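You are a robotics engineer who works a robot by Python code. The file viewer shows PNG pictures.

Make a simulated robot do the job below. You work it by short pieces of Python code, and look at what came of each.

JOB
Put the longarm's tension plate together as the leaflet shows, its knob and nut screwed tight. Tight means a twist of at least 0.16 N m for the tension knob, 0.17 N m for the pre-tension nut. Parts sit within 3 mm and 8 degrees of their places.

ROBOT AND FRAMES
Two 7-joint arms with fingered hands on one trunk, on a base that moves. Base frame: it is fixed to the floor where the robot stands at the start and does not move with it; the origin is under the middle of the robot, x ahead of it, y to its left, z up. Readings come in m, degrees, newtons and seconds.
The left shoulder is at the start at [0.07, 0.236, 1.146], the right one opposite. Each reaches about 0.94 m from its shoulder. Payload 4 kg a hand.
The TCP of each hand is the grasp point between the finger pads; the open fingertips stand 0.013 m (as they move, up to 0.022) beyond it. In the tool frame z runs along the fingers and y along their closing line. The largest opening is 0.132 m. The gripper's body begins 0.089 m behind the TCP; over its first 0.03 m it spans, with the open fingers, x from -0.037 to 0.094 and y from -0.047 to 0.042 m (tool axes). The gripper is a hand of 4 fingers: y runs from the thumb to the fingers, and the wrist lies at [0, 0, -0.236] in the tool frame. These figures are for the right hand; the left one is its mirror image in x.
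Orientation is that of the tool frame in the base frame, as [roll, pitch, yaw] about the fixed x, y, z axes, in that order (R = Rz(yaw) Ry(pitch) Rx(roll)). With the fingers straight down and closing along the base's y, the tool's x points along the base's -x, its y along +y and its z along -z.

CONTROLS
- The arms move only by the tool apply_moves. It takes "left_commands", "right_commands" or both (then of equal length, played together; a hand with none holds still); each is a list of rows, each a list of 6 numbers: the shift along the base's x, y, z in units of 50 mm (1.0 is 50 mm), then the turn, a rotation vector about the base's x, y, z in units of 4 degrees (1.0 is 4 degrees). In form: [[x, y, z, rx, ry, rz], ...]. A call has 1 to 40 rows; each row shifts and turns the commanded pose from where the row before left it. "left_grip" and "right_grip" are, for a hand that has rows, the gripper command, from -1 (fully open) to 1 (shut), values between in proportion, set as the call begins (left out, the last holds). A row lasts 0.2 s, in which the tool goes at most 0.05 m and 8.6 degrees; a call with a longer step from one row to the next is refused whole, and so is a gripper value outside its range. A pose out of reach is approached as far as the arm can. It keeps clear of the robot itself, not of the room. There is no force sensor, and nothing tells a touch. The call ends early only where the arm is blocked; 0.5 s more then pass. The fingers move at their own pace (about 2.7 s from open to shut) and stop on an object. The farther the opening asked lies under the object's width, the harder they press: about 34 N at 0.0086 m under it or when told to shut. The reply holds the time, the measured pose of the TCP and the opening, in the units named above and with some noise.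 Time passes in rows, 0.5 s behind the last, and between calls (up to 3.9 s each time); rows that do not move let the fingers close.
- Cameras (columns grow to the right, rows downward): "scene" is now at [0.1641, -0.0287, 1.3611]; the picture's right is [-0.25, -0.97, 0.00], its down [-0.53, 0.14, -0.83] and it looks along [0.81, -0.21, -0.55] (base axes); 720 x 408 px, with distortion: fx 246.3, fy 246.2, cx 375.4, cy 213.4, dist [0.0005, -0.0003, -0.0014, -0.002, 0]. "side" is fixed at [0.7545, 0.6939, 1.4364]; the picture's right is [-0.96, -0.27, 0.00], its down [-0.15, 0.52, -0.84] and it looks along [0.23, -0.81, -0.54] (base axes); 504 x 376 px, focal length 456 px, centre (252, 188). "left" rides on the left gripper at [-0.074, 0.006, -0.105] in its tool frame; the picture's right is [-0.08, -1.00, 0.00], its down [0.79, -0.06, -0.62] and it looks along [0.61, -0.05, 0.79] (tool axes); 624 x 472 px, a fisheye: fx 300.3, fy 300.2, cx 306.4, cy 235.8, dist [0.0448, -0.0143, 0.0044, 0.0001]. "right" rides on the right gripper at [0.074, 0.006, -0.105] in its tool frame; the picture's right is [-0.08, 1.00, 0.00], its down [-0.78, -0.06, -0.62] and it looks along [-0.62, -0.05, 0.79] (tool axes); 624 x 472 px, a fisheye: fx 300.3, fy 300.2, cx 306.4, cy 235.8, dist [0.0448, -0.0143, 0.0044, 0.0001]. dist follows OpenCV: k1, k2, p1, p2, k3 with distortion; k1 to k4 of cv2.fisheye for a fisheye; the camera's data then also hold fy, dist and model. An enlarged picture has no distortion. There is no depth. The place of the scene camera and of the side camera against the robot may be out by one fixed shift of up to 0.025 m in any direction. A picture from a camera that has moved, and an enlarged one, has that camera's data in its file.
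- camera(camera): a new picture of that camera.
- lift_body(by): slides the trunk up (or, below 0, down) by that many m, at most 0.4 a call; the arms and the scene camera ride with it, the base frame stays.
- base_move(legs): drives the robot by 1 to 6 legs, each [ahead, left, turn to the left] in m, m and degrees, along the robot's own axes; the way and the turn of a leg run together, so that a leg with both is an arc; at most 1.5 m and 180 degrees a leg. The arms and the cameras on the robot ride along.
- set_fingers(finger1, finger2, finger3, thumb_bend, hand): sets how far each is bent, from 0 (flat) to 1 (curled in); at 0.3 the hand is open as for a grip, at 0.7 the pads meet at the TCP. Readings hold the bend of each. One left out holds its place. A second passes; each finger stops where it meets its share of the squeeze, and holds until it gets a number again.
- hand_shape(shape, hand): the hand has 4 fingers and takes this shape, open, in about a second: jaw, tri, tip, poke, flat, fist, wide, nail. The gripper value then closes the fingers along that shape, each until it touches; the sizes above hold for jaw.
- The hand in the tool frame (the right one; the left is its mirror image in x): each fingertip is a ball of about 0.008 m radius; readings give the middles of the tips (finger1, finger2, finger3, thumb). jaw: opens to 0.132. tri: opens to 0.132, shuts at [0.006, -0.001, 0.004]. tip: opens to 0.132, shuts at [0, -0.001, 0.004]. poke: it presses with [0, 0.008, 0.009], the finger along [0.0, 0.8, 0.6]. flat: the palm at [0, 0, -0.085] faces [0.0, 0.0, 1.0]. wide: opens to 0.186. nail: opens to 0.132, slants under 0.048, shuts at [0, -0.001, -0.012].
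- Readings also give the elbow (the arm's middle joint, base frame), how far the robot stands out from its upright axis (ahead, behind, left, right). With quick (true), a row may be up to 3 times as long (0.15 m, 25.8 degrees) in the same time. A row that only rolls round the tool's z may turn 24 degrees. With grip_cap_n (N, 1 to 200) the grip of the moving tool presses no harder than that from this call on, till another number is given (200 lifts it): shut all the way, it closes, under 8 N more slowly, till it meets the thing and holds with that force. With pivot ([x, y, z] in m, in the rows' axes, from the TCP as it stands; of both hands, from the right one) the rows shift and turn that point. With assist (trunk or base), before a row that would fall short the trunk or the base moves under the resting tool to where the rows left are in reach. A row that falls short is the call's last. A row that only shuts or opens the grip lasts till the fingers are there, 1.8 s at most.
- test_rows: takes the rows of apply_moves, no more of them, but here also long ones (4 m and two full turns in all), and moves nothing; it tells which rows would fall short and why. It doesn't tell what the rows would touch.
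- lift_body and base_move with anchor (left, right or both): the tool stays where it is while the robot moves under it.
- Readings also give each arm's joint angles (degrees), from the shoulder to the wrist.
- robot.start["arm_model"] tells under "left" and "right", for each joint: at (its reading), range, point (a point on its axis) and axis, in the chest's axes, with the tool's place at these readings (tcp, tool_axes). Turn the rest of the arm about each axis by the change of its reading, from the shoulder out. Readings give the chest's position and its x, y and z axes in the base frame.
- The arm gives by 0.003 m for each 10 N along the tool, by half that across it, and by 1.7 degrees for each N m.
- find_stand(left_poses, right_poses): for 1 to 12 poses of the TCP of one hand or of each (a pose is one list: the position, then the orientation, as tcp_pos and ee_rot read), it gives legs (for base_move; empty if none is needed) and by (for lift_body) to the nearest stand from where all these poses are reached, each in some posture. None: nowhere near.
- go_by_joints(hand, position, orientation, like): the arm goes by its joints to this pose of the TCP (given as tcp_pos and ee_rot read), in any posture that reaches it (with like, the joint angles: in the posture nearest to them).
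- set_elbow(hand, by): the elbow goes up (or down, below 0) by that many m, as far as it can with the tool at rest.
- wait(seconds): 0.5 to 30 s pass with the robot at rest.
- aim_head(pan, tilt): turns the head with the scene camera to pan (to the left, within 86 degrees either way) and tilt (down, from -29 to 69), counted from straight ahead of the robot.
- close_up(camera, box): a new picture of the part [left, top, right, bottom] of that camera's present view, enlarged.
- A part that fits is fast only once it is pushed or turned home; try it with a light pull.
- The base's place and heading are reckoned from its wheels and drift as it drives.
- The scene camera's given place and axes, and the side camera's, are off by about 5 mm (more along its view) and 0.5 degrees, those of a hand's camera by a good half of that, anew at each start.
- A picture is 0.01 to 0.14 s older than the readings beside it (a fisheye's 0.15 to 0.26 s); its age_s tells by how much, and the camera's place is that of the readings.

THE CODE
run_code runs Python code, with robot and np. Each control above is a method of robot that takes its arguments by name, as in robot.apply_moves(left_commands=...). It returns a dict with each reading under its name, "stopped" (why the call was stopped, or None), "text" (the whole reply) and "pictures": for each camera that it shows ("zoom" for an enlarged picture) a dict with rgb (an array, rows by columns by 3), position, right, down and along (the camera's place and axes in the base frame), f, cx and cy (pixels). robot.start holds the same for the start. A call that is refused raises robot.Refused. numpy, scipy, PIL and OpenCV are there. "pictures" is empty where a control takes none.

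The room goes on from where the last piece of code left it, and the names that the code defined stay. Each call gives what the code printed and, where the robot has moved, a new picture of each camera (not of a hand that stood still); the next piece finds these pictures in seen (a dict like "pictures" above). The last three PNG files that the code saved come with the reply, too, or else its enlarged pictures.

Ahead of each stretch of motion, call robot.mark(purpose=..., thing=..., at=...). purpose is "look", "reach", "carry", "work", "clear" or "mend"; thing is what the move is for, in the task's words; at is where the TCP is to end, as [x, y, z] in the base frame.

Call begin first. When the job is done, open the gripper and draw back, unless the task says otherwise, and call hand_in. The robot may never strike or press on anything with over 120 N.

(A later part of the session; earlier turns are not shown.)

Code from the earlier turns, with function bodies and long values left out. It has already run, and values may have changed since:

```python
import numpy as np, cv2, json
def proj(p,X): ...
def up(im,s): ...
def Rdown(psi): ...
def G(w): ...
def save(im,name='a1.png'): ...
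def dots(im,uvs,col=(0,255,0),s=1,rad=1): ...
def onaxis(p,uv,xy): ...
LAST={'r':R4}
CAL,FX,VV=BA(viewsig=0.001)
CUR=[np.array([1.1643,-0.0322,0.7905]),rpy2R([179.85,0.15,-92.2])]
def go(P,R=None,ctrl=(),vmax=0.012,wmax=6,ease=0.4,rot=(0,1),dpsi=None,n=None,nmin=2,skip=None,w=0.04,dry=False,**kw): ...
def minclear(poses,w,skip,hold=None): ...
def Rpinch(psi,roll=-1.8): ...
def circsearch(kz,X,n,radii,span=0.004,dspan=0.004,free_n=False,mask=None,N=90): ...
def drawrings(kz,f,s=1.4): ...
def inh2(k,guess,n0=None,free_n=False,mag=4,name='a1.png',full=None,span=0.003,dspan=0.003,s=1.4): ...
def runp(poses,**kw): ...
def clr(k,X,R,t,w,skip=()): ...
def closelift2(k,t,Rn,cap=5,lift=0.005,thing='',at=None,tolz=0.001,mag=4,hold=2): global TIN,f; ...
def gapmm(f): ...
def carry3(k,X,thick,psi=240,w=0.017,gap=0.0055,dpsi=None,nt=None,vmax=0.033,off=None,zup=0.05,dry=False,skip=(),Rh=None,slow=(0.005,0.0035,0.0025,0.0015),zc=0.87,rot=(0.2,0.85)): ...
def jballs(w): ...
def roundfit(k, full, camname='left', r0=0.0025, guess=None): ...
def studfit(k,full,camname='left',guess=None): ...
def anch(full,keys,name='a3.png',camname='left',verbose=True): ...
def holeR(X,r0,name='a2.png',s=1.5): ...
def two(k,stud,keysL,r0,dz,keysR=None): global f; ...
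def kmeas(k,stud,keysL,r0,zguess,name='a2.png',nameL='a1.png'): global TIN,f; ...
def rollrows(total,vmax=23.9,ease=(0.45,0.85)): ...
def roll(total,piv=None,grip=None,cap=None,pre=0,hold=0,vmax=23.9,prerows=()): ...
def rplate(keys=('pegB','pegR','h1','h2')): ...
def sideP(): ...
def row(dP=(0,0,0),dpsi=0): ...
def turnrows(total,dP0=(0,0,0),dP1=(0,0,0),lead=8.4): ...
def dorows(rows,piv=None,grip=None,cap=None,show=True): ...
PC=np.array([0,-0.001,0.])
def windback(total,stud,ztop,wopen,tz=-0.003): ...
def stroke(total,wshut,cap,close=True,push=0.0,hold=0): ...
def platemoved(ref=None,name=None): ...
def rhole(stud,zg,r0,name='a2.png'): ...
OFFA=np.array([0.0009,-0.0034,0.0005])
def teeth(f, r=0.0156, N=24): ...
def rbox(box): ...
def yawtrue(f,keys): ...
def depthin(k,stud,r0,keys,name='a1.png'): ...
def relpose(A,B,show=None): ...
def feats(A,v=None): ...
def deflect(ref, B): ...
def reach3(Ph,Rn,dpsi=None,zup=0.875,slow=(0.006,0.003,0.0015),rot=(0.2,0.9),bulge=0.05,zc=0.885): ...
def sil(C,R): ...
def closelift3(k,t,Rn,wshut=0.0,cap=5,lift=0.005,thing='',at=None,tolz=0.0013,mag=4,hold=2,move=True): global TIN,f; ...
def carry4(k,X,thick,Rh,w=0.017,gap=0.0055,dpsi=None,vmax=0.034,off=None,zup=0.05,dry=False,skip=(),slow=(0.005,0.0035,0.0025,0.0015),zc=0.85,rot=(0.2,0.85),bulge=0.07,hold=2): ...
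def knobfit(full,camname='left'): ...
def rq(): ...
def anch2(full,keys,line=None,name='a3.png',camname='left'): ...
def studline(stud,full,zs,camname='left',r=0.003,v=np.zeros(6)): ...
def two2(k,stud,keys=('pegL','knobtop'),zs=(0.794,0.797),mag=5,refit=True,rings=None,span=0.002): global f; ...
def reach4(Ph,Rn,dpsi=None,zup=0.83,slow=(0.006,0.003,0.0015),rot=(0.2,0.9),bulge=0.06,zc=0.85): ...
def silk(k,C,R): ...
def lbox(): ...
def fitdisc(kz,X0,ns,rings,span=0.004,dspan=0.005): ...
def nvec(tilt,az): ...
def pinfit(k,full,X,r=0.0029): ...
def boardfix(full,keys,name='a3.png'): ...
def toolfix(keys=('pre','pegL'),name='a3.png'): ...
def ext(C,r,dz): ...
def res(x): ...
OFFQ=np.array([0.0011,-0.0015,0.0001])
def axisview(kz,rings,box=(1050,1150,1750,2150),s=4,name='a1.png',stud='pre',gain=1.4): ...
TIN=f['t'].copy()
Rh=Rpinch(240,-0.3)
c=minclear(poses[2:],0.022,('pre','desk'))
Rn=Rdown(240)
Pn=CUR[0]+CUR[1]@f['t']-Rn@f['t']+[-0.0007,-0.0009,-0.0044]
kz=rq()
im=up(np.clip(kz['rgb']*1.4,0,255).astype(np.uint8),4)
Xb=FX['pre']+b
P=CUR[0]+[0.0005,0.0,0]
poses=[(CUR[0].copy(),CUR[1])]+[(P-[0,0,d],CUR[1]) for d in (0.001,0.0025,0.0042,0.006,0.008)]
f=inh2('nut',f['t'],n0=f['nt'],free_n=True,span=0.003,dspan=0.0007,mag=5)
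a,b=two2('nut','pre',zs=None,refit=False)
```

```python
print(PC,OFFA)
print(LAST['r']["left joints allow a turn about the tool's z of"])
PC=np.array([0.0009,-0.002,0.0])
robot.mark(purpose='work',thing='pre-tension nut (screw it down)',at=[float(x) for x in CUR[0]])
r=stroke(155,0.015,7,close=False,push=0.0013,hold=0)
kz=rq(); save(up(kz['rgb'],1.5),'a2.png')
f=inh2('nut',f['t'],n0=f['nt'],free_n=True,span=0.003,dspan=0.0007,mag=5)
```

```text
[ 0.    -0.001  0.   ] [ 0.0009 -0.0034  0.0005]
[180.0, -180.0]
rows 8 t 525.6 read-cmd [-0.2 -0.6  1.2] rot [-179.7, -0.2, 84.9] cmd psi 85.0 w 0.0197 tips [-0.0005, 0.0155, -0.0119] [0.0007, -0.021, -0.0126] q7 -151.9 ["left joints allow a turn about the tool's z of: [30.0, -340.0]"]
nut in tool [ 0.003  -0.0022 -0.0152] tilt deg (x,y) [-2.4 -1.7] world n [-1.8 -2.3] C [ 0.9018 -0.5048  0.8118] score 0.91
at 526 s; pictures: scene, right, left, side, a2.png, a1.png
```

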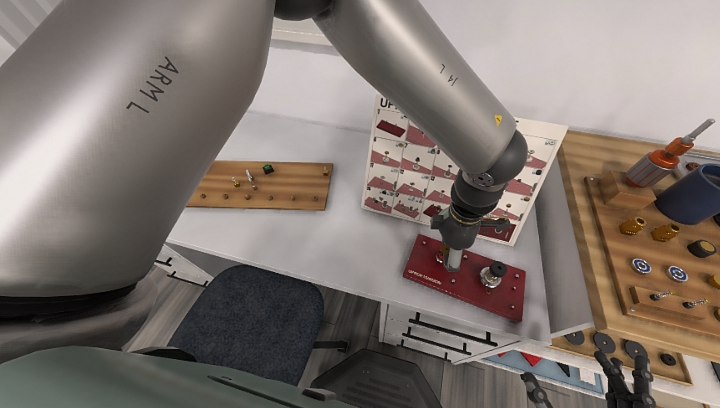

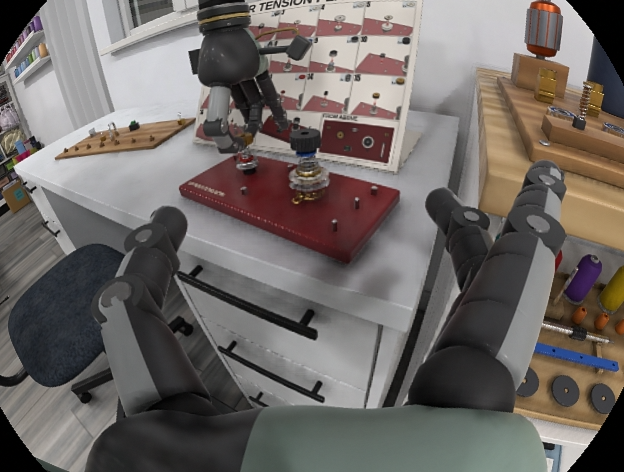

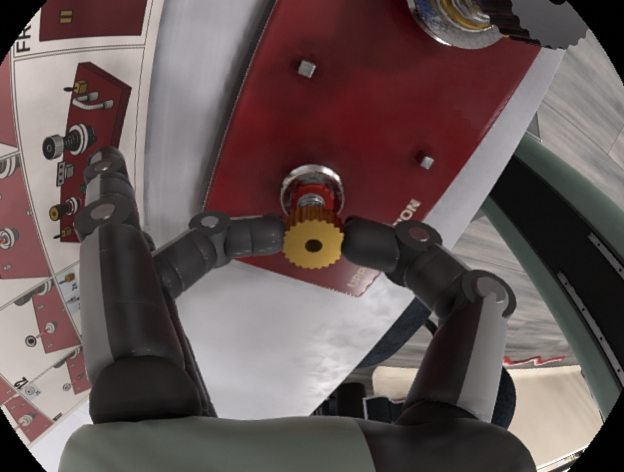

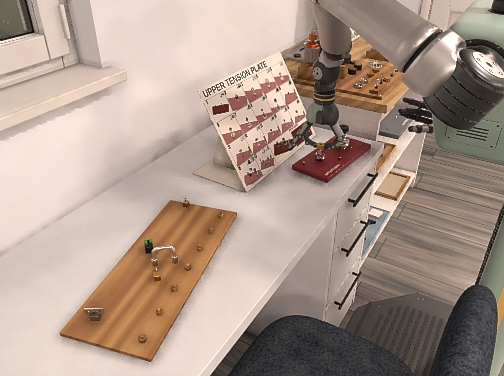

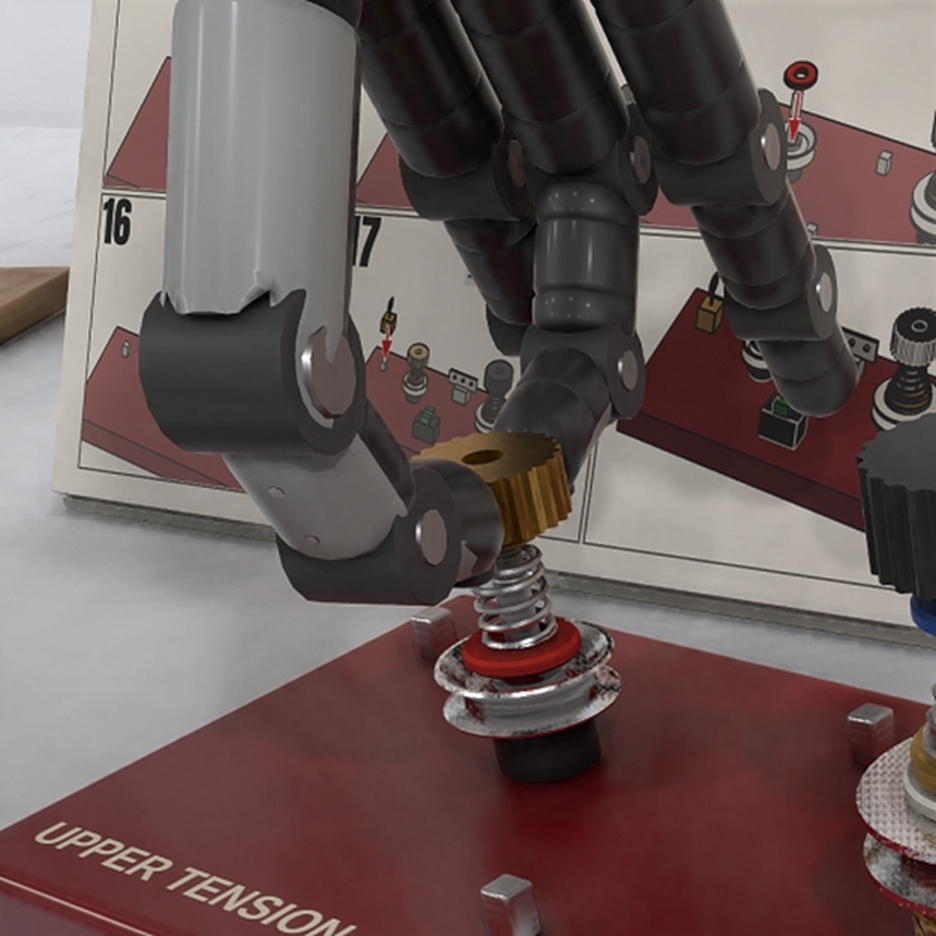

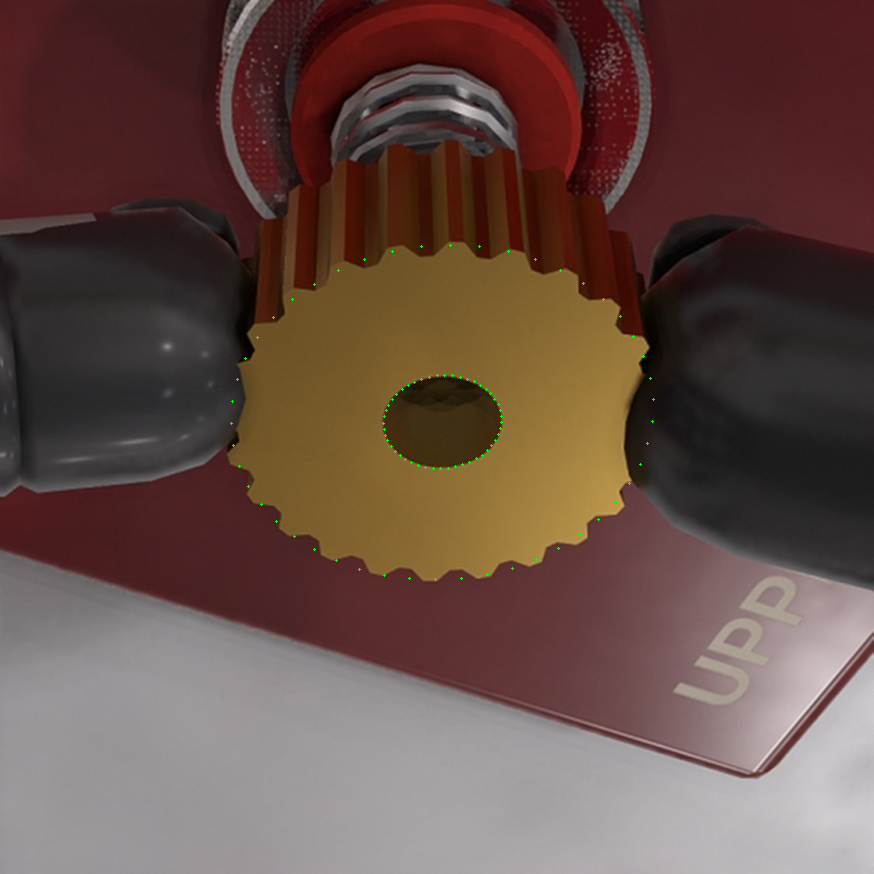

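```python
def nutz(zg=0.813,name='a2.png'):
    kz=rq(); fh=circsearch(kz,np.r_[FX['pre'][:2],zg],np.array([0,0,1.]),[(0.0034,0,1),(0.0122,0,0.25)],span=0.002,dspan=0.0002)
    z=onaxis(kz,proj(kz,fh['C']),FX['pre']); 
    if name:
        im=drawrings(kz,fh,3); save(im[700:1650,600:1500],name)
    print('nut top z',z,'score',round(fh['score'],2)); return z[0]
z0=nutz(name='a3.png')
PC=np.array([0.0002,-0.0015,0.0]); OFFA=np.array([0.0012,-0.0015,0.001])
r=windback(213,'pre',z0,0.034,tz=-0.016)
f=inh2('nut',[0.0002,-0.0015,-0.016],span=0.003,dspan=0.0005,mag=5)
kz=rq(); save(up(kz['rgb'],1.5),'a2.png')
```

```text
nut top z (np.float64(0.813619457274537), np.float64(0.00014279344443039225)) score 0.8
rows 12 t 529.5 read-cmd [ 1.1 -1.3 -0.7] rot [-179.6, 0.0, -61.9] cmd psi -62.0 w 0.0344 tips [-0.0006, 0.0255, -0.0108] [0.0001, -0.0267, -0.0131] q7 49.4 ["left joints allow a turn about the tool's z of: [240.0, -120.0]"]
nut in tool [ 0.0005 -0.0027 -0.017 ] tilt deg (x,y) [-0.1 -0.3] world n [0. 0.] C [ 0.9036 -0.5069  0.8128] score 0.92
at 529 s; pictures: scene, right, left, side, a3.png, a1.png, a2.png
```

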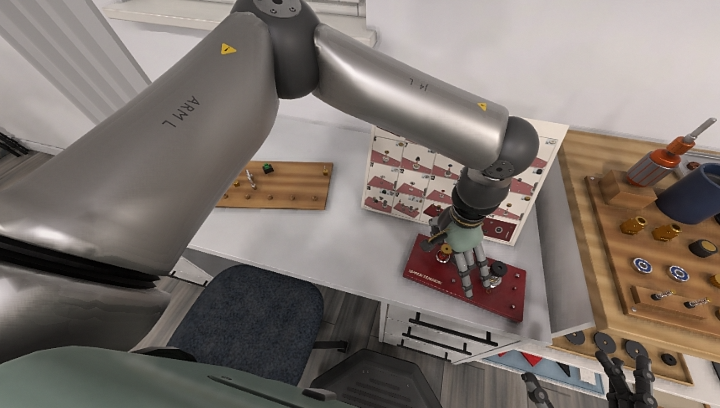

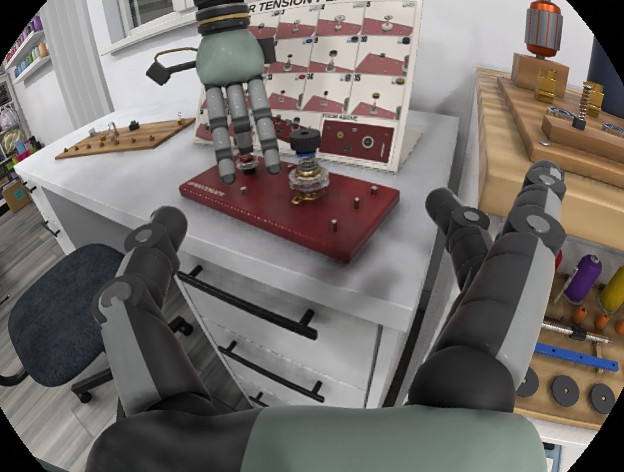

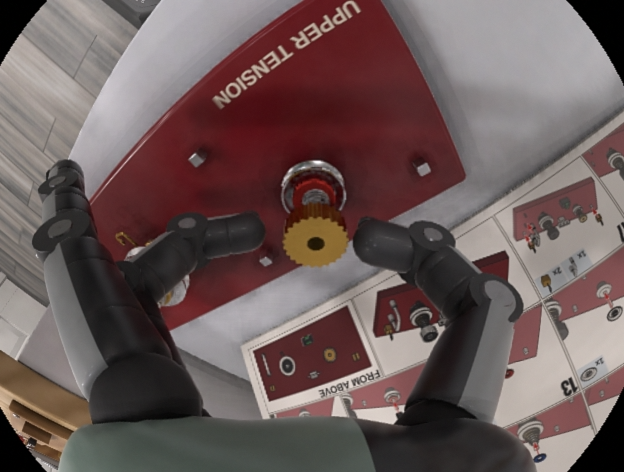

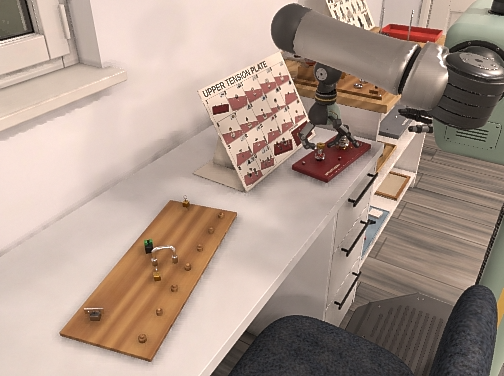

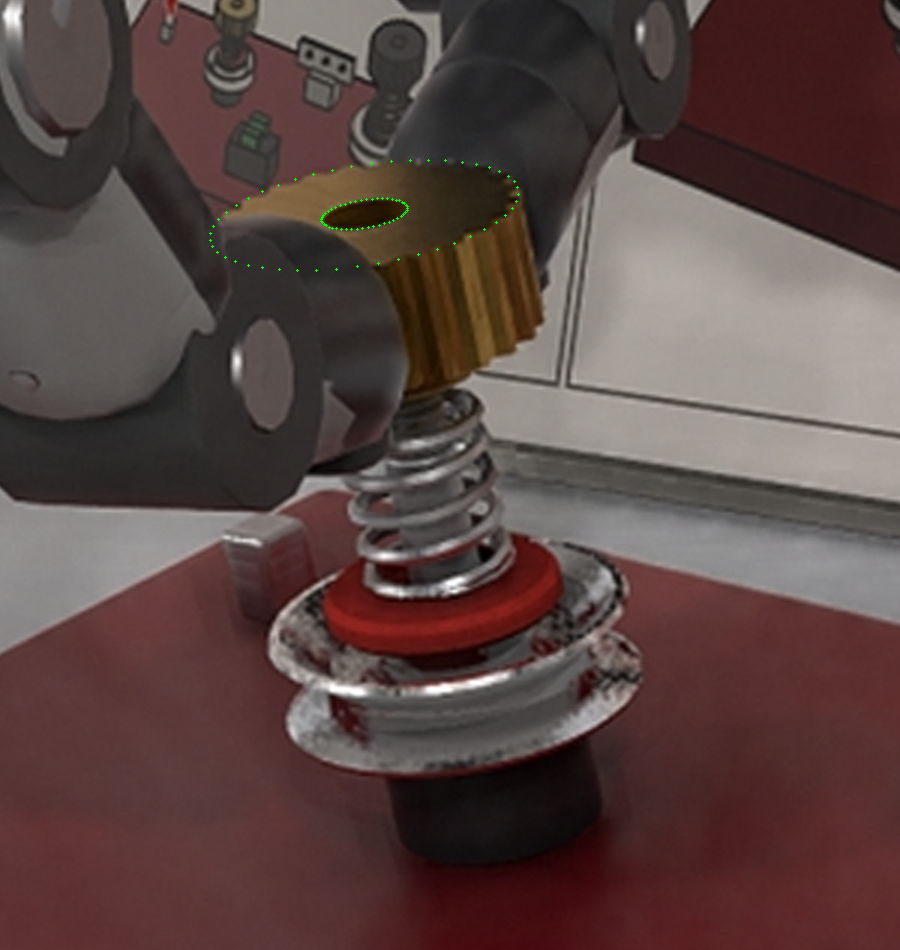

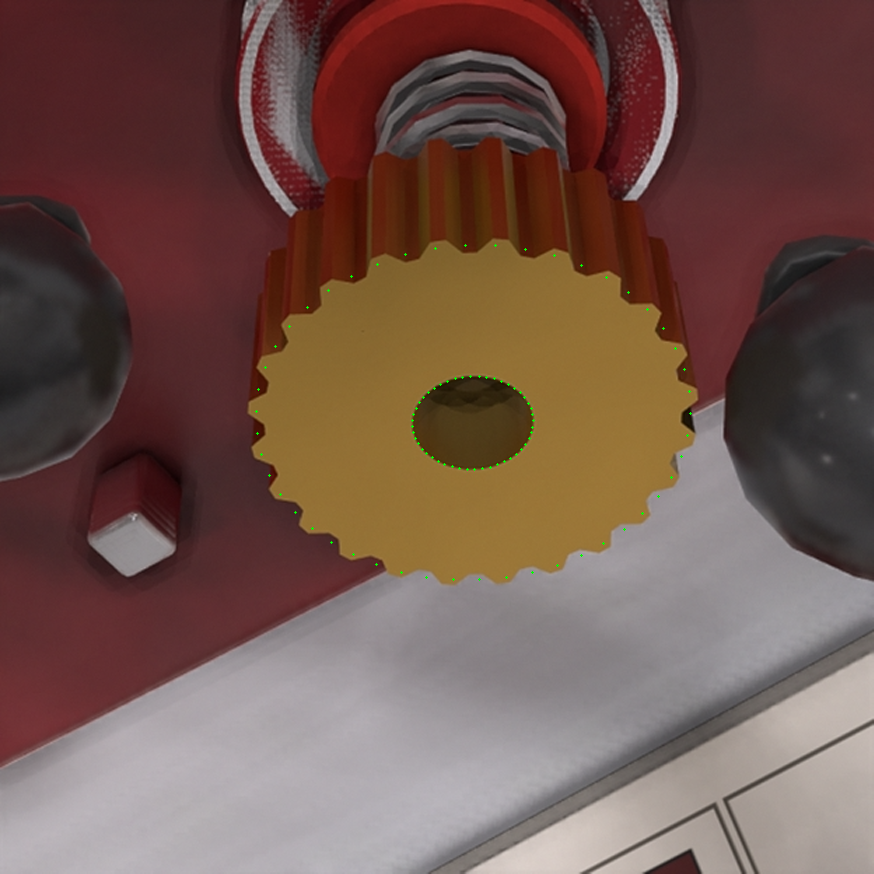

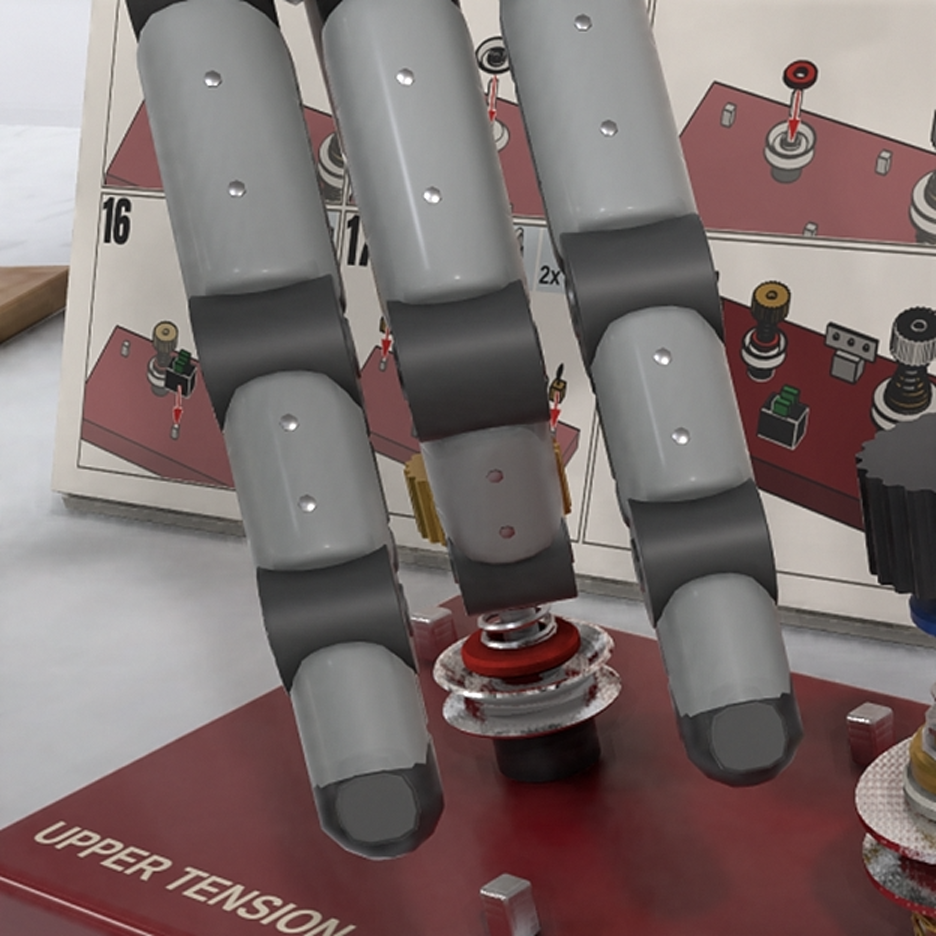

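```python
def stroke2(total,wshut,cap,shift=(0,0,0),push=0.0,hold=0):
    rows=([row(shift)] if np.linalg.norm(shift)>0.0004 else [])+[row()]+turnrows(-total,dP0=[0,0,-push/2],dP1=[0,0,-push/2])+[row()]*hold
    return dorows(rows,piv=CUR[1]@PC,grip=G(wshut),cap=cap)
def centring(f):
    d=f['R']@np.r_[f['t'][:2]-PC[:2],0]; d[2]=0; return d
sh=centring(f); print(sh); OFFA=OFFA-sh
ph0=teeth(f,r=0.0122); print('teeth',ph0)
r=stroke2(230,0.013,9,shift=sh,push=0.0007)
z1=nutz(name='a2.png')
f=inh2('nut',f['t'],n0=f['nt'],free_n=True,span=0.003,dspan=0.0007,mag=5); print('teeth',teeth(f,r=0.0122),'dz',(z1-z0)*1e3)
```

```text
[0.0012 0.0004 0.    ]
teeth -1.06
rows 13 t 532.5 read-cmd [ 0.1 -1.4  0.3] rot [-179.8, -0.1, 67.9] cmd psi 68.0 w 0.0204 tips [-0.0001, 0.0168, -0.0119] [0.0007, -0.0199, -0.0132] q7 -168.2 ["left joints allow a turn about the tool's z of: [10.0, -350.0]"]
nut top z (np.float64(0.8126834779017527), np.float64(0.0001648736797896741)) score 0.92
nut in tool [ 0.0013 -0.001  -0.0165] tilt deg (x,y) [-1.1 -1.5] world n [-1.6 -0.6] C [ 0.9026 -0.5058  0.8132] score 0.75
teeth 5.89 dz -0.9359793727843346
at 532 s; pictures: scene, left, side, a2.png, a1.png
```

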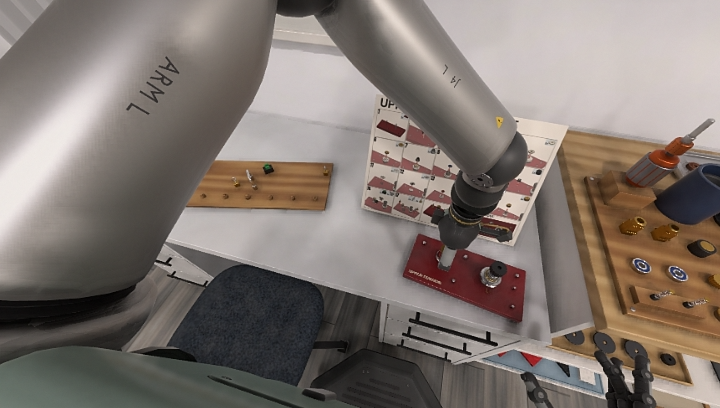

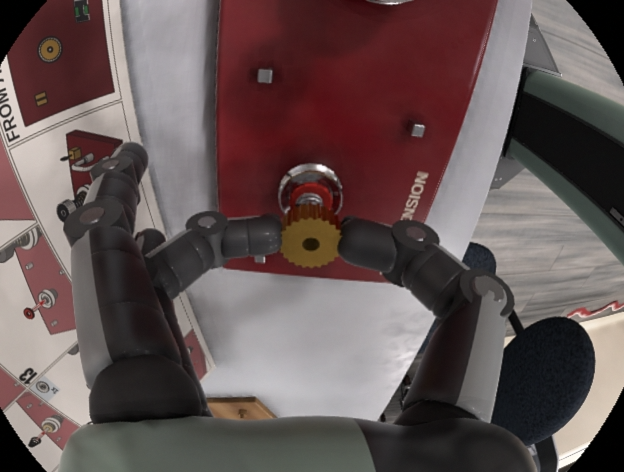

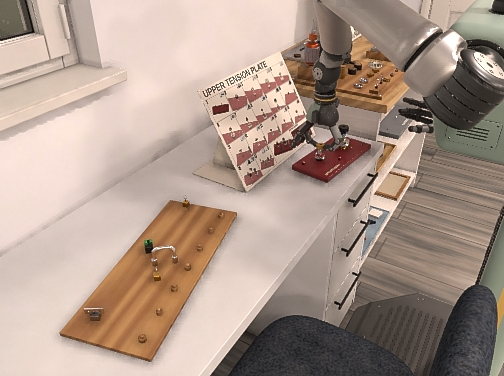

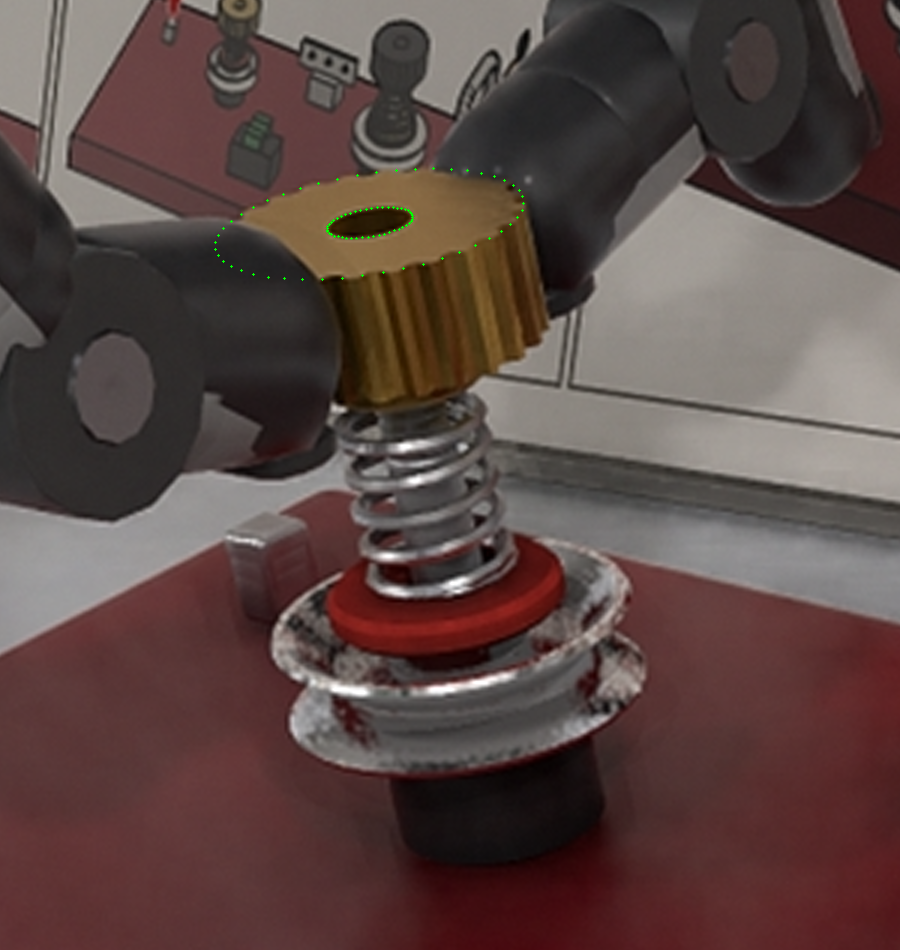

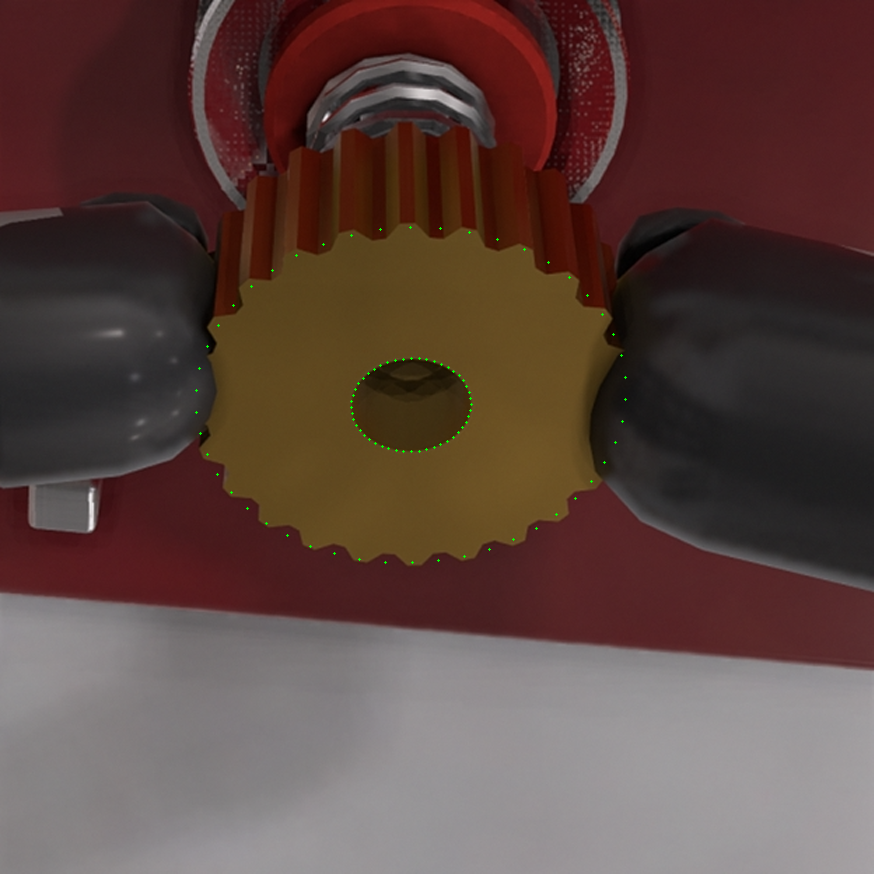

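```python
ZS=[z0,z1]
def cycle(cap=9,ask=0.013,total=230,push=0.0007):
    global f,OFFA
    r=windback(total,'pre',ZS[-1],0.034,tz=-0.016)
    if r is None: return False
    f=inh2('nut',[0.0002,-0.0015,-0.0165],span=0.003,dspan=0.0005,mag=5,name=None)
    sh=centring(f); OFFA=OFFA-0.6*sh; ph0=teeth(f,r=0.0122)
    r=stroke2(total,ask,cap,shift=sh,push=push)
    if r is None: return False
    ZS.append(nutz(ZS[-1]-0.0005,name='a2.png'))
    f=inh2('nut',f['t'],n0=f['nt'],free_n=True,span=0.003,dspan=0.0007,mag=5); print('shift',(sh*1e3).round(1),'teeth',ph0,teeth(f,r=0.0122),'dz',round((ZS[-1]-ZS[-2])*1e3,2))
    return True
if cycle() and ZS[-1]-ZS[-2]<-0.0004: cycle()
print(np.round(ZS,4))
```

```text
rows 12 t 536.5 read-cmd [ 1.3 -0.8  0.8] rot [-179.7, 0.2, -61.9] cmd psi -62.0 w 0.0333 tips [0.0004, 0.0243, -0.0111] [0.0, -0.0268, -0.013] q7 50.2 ["left joints allow a turn about the tool's z of: [230.0, -120.0]"]
nut in tool [ 0.0012 -0.0021 -0.0167] tilt deg (x,y) [-0.2 -0.1] world n [0. 0.] C [ 0.9039 -0.5051  0.8137] score 0.92
rows 13 t 539.5 read-cmd [-0.9 -1.   0.4] rot [-179.7, -0.2, 67.7] cmd psi 68.0 w 0.0192 tips [-0.0001, 0.0152, -0.0121] [0.0003, -0.0215, -0.014] q7 -166.9 ["left joints allow a turn about the tool's z of: [10.0, -350.0]"]
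nut top z (np.float64(0.8122277771589321), np.float64(0.00020993791131035277)) score 0.94
nut in tool [ 0.001  -0.0027 -0.0163] tilt deg (x,y) [-1.4  0.4] world n [ 0.1 -1.6] C [ 0.9024 -0.5045  0.8112] score 0.78
shift [ 1.  -0.6  0. ] teeth 0.56 -7.09 dz -0.46
rows 12 t 543.4 read-cmd [ 1.  -2.8  0.5] rot [-179.7, 0.2, -61.8] cmd psi -62.0 w 0.034 tips [0.0005, 0.0248, -0.0113] [-0.0004, -0.027, -0.0128] q7 49.5 ["left joints allow a turn about the tool's z of: [240.0, -120.0]"]
nut in tool [-0.0008 -0.0013 -0.0163] tilt deg (x,y) [-0.2 -0.2] world n [0. 0.] C [ 0.9014 -0.5068  0.8118] score 0.9
rows 13 t 546.9 read-cmd [ 0.9 -1.1  0.8] rot [-179.5, 0.1, 67.9] cmd psi 68.0 w 0.0198 tips [0.0, 0.0149, -0.0123] [-0.0009, -0.0198, -0.0135] q7 -168.0 ["left joints allow a turn about the tool's z of: [10.0, -350.0]"]
nut top z (np.float64(0.8117024767704382), np.float64(0.00035954866685244014)) score 0.94
nut in tool [ 0.0012 -0.0017 -0.017 ] tilt deg (x,y) [-0.2  0.1] world n [ 0.5 -0.3] C [ 0.9029 -0.5053  0.8113] score 0.73
shift [-0.6  0.7  0. ] teeth 2.71 0.34 dz -0.53
[0.8136 0.8127 0.8122 0.8117]
at 547 s; pictures: scene, side, a2.png, a1.png
```

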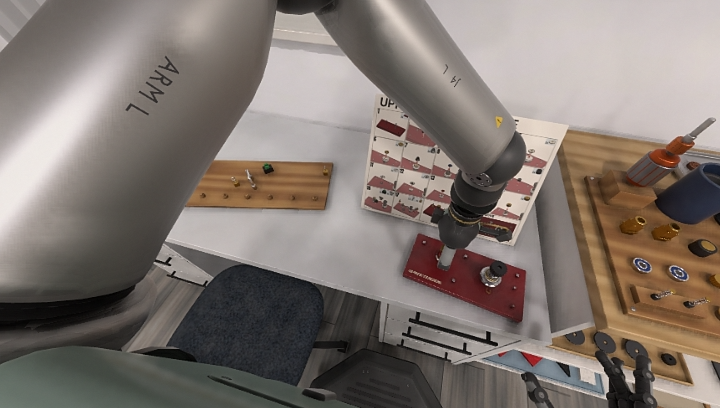

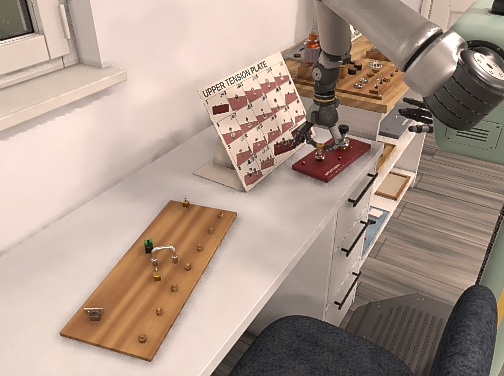

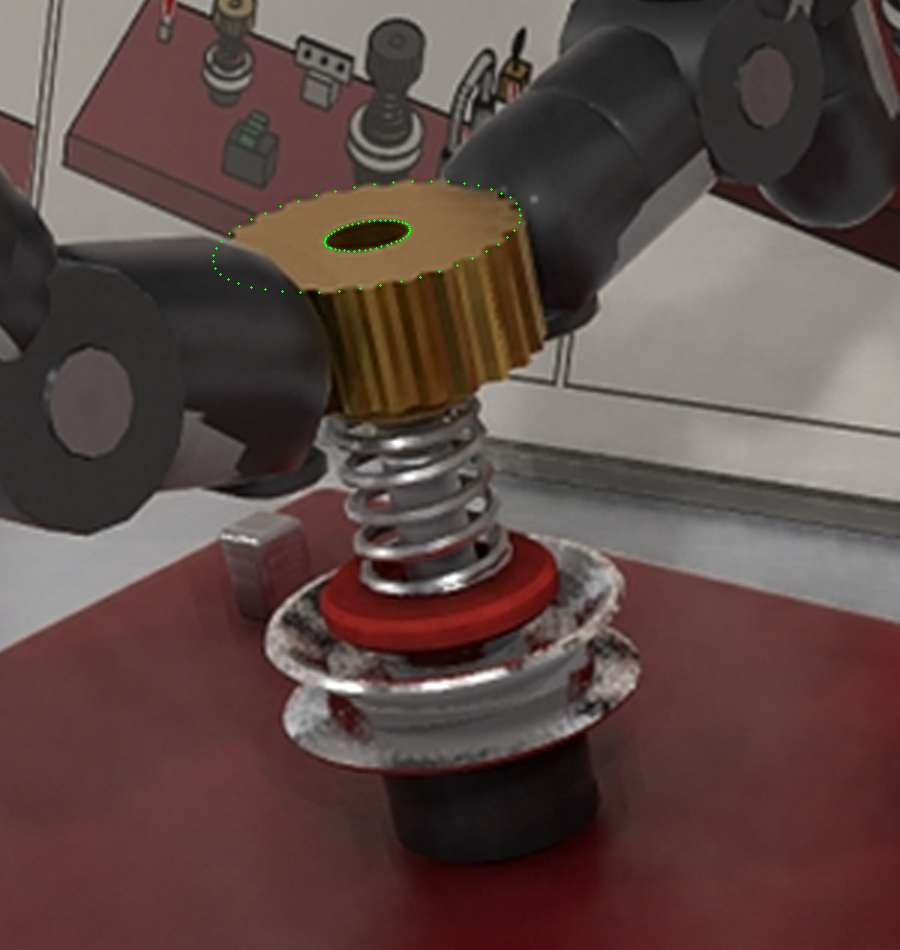

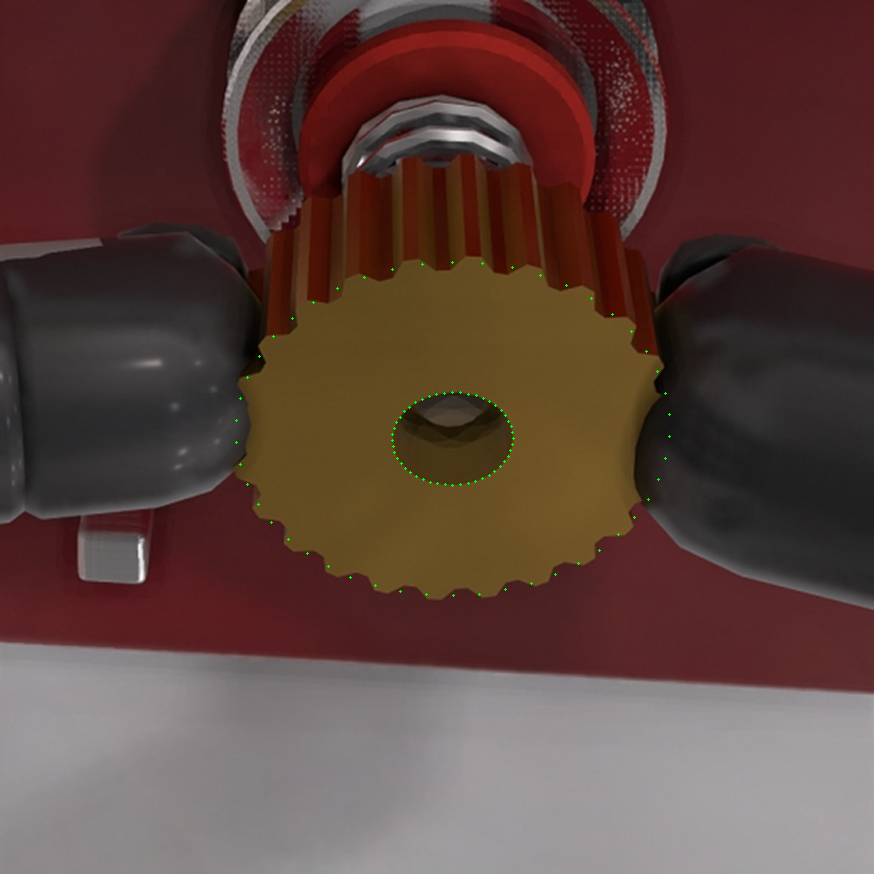

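```python
cycle(); print(np.round(ZS,4))
```

```text
rows 12 t 550.8 read-cmd [ 1.5 -2.4 -0.1] rot [-179.7, -0.1, -61.9] cmd psi -62.0 w 0.0343 tips [-0.0006, 0.0249, -0.0105] [-0.0003, -0.0279, -0.0125] q7 49.7 ["left joints allow a turn about the tool's z of: [240.0, -120.0]"]
nut in tool [-0.0005 -0.0005 -0.0165] tilt deg (x,y) [-0.1 -0.3] world n [0. 0.] C [ 0.9014 -0.5063  0.8118] score 0.91
rows 13 t 553.8 read-cmd [ 1.7 -2.5  1.1] rot [-179.8, -0.2, 68.1] cmd psi 68.0 w 0.019 tips [-0.0001, 0.0169, -0.012] [-0.0003, -0.0217, -0.0127] q7 -167.3 ["left joints allow a turn about the tool's z of: [10.0, -350.0]"]
nut top z (np.float64(0.8112109771537663), np.float64(0.0003821839940973782)) score 0.94
nut in tool [ 0.0008 -0.002  -0.0168] tilt deg (x,y) [-0.8 -1.1] world n [-1.3 -0.5] C [ 0.9026 -0.5055  0.8119] score 0.73
shift [-1.2  0.2  0. ] teeth -4.91 6.15 dz -0.49
[0.8136 0.8127 0.8122 0.8117 0.8112]
at 554 s; pictures: scene, side, a2.png, a1.png
```

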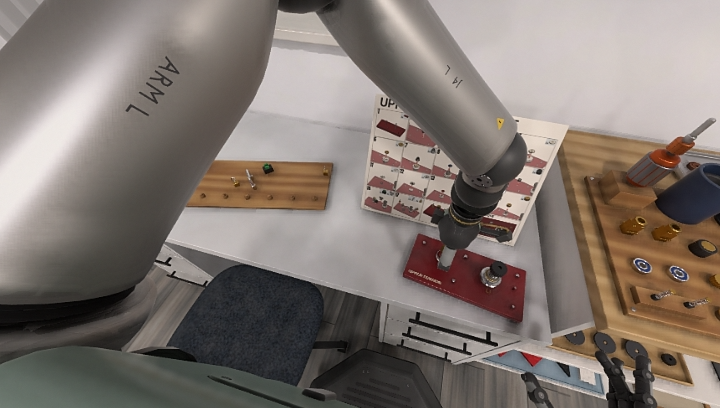

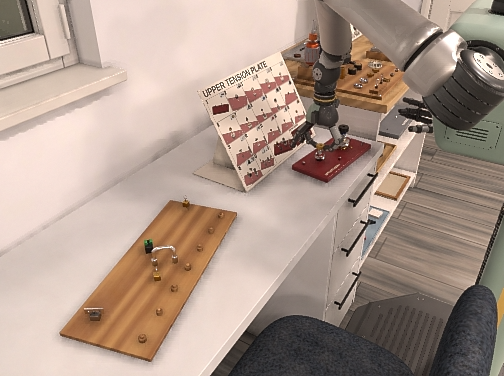

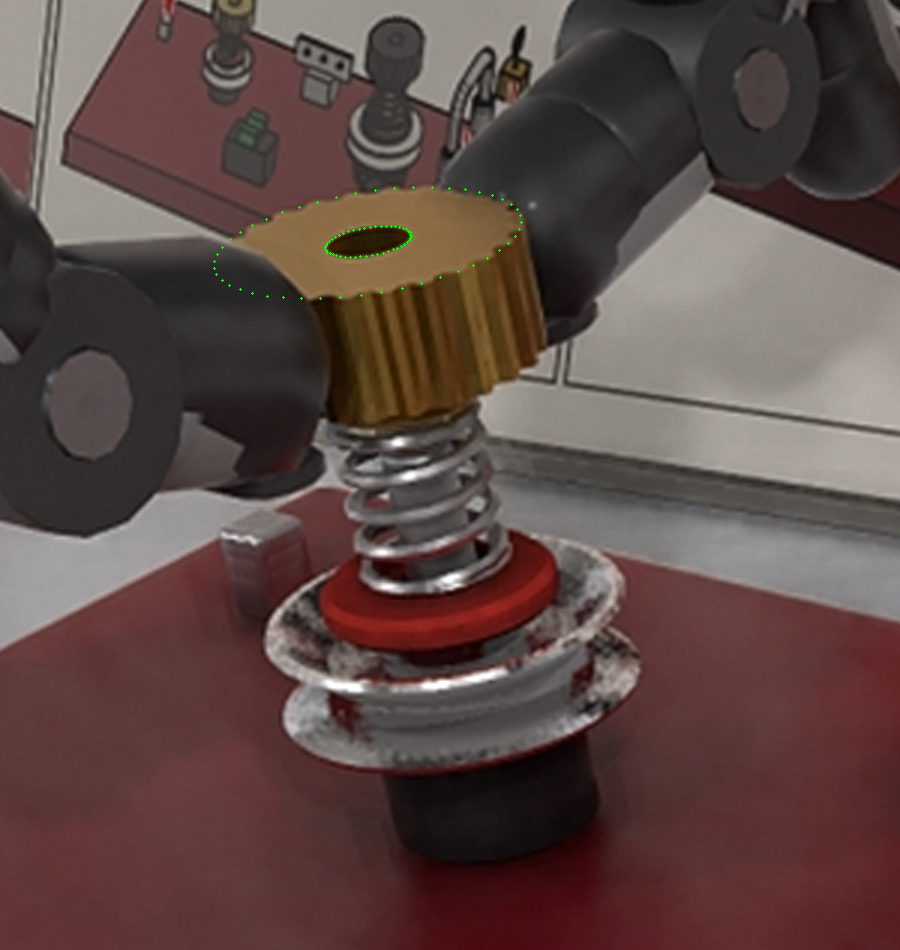

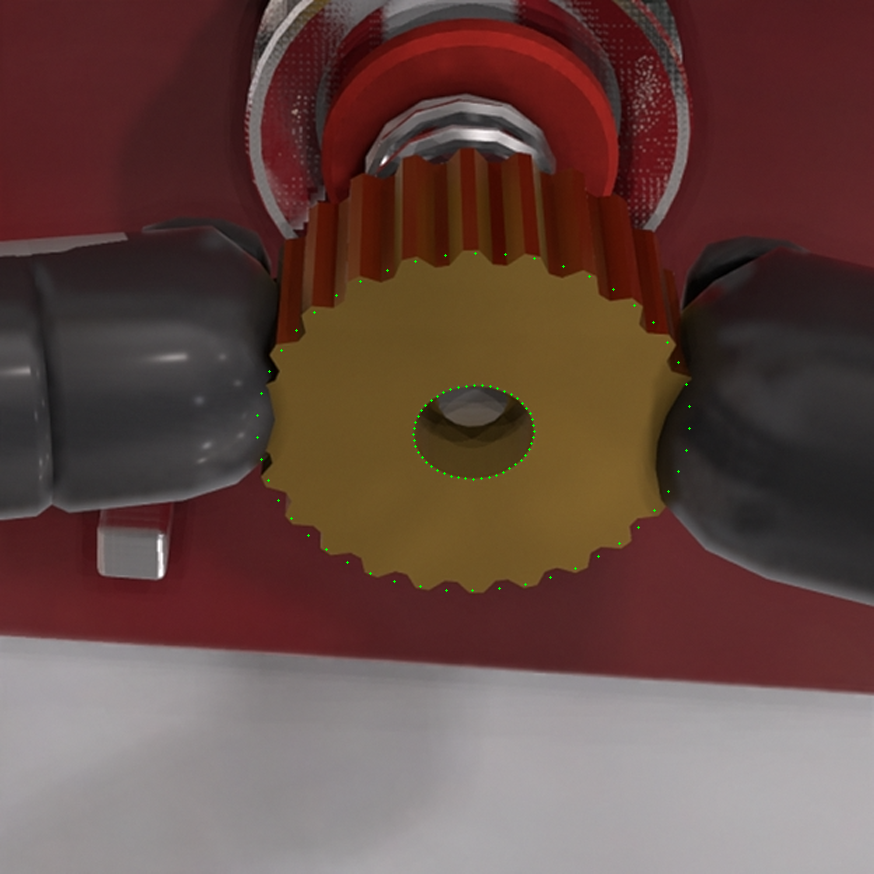

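```python
for i in range(2):
    if not cycle() or ZS[-1]-ZS[-2]>-0.00038: break
print(np.round(ZS,5))
```

```text
rows 12 t 557.7 read-cmd [ 1.  -3.2  2. ] rot [-179.6, 0.2, -61.9] cmd psi -62.0 w 0.034 tips [0.0001, 0.025, -0.0113] [0.0003, -0.0278, -0.0128] q7 49.2 ["left joints allow a turn about the tool's z of: [240.0, -120.0]"]
nut in tool [ 0.0005 -0.0016 -0.0167] tilt deg (x,y) [-0.1 -0.3] world n [0. 0.] C [ 0.9028 -0.5068  0.812 ] score 0.87
rows 12 t 561.2 read-cmd [ 0.3 -1.2  2.7] rot [-179.7, 0.2, 68.1] cmd psi 68.0 w 0.0188 tips [0.0005, 0.0159, -0.0111] [-0.0001, -0.021, -0.0129] q7 -166.5 ["left joints allow a turn about the tool's z of: [10.0, -350.0]"]
nut top z (np.float64(0.8106047852330192), np.float64(0.0003491972258264623)) score 0.94
nut in tool [ 0.0014 -0.0019 -0.0167] tilt deg (x,y) [-0.8 -1.3] world n [-1.2 -0.2] C [ 0.9015 -0.5061  0.8113] score 0.72
shift [ 0.3 -0.2  0. ] teeth 1.21 0.78 dz -0.61
rows 12 t 565.1 read-cmd [ 0.5 -2.5  0.3] rot [-179.6, 0.2, -61.7] cmd psi -62.0 w 0.0335 tips [0.0, 0.025, -0.0112] [0.0004, -0.0267, -0.0132] q7 49.7 ["left joints allow a turn about the tool's z of: [240.0, -120.0]"]
nut in tool [-0.0001 -0.0027 -0.017 ] tilt deg (x,y) [-0.2 -0.3] world n [0. 0.] C [ 0.903  -0.5058  0.8113] score 0.9
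rows 13 t 568.0 read-cmd [ 0.2 -2.2  0.1] rot [-179.5, -0.1, 68.1] cmd psi 68.0 w 0.0194 tips [0.0004, 0.0165, -0.0106] [0.0002, -0.0214, -0.0129] q7 -167.6 ["left joints allow a turn about the tool's z of: [10.0, -350.0]"]
nut top z (np.float64(0.8100194832161823), np.float64(0.00039360050459764104)) score 0.94
nut in tool [ 0.0008 -0.0024 -0.0168] tilt deg (x,y) [-1.4 -1.2] world n [-1.2 -0.9] C [ 0.9025 -0.5056  0.8106] score 0.74
shift [0.9 0.8 0. ] teeth -4.02 -5.47 dz -0.59
[0.8136 0.8127 0.8122 0.8117 0.8112 0.8106 0.81  ]
at 568 s; pictures: scene, right, side, a2.png, a1.png
```

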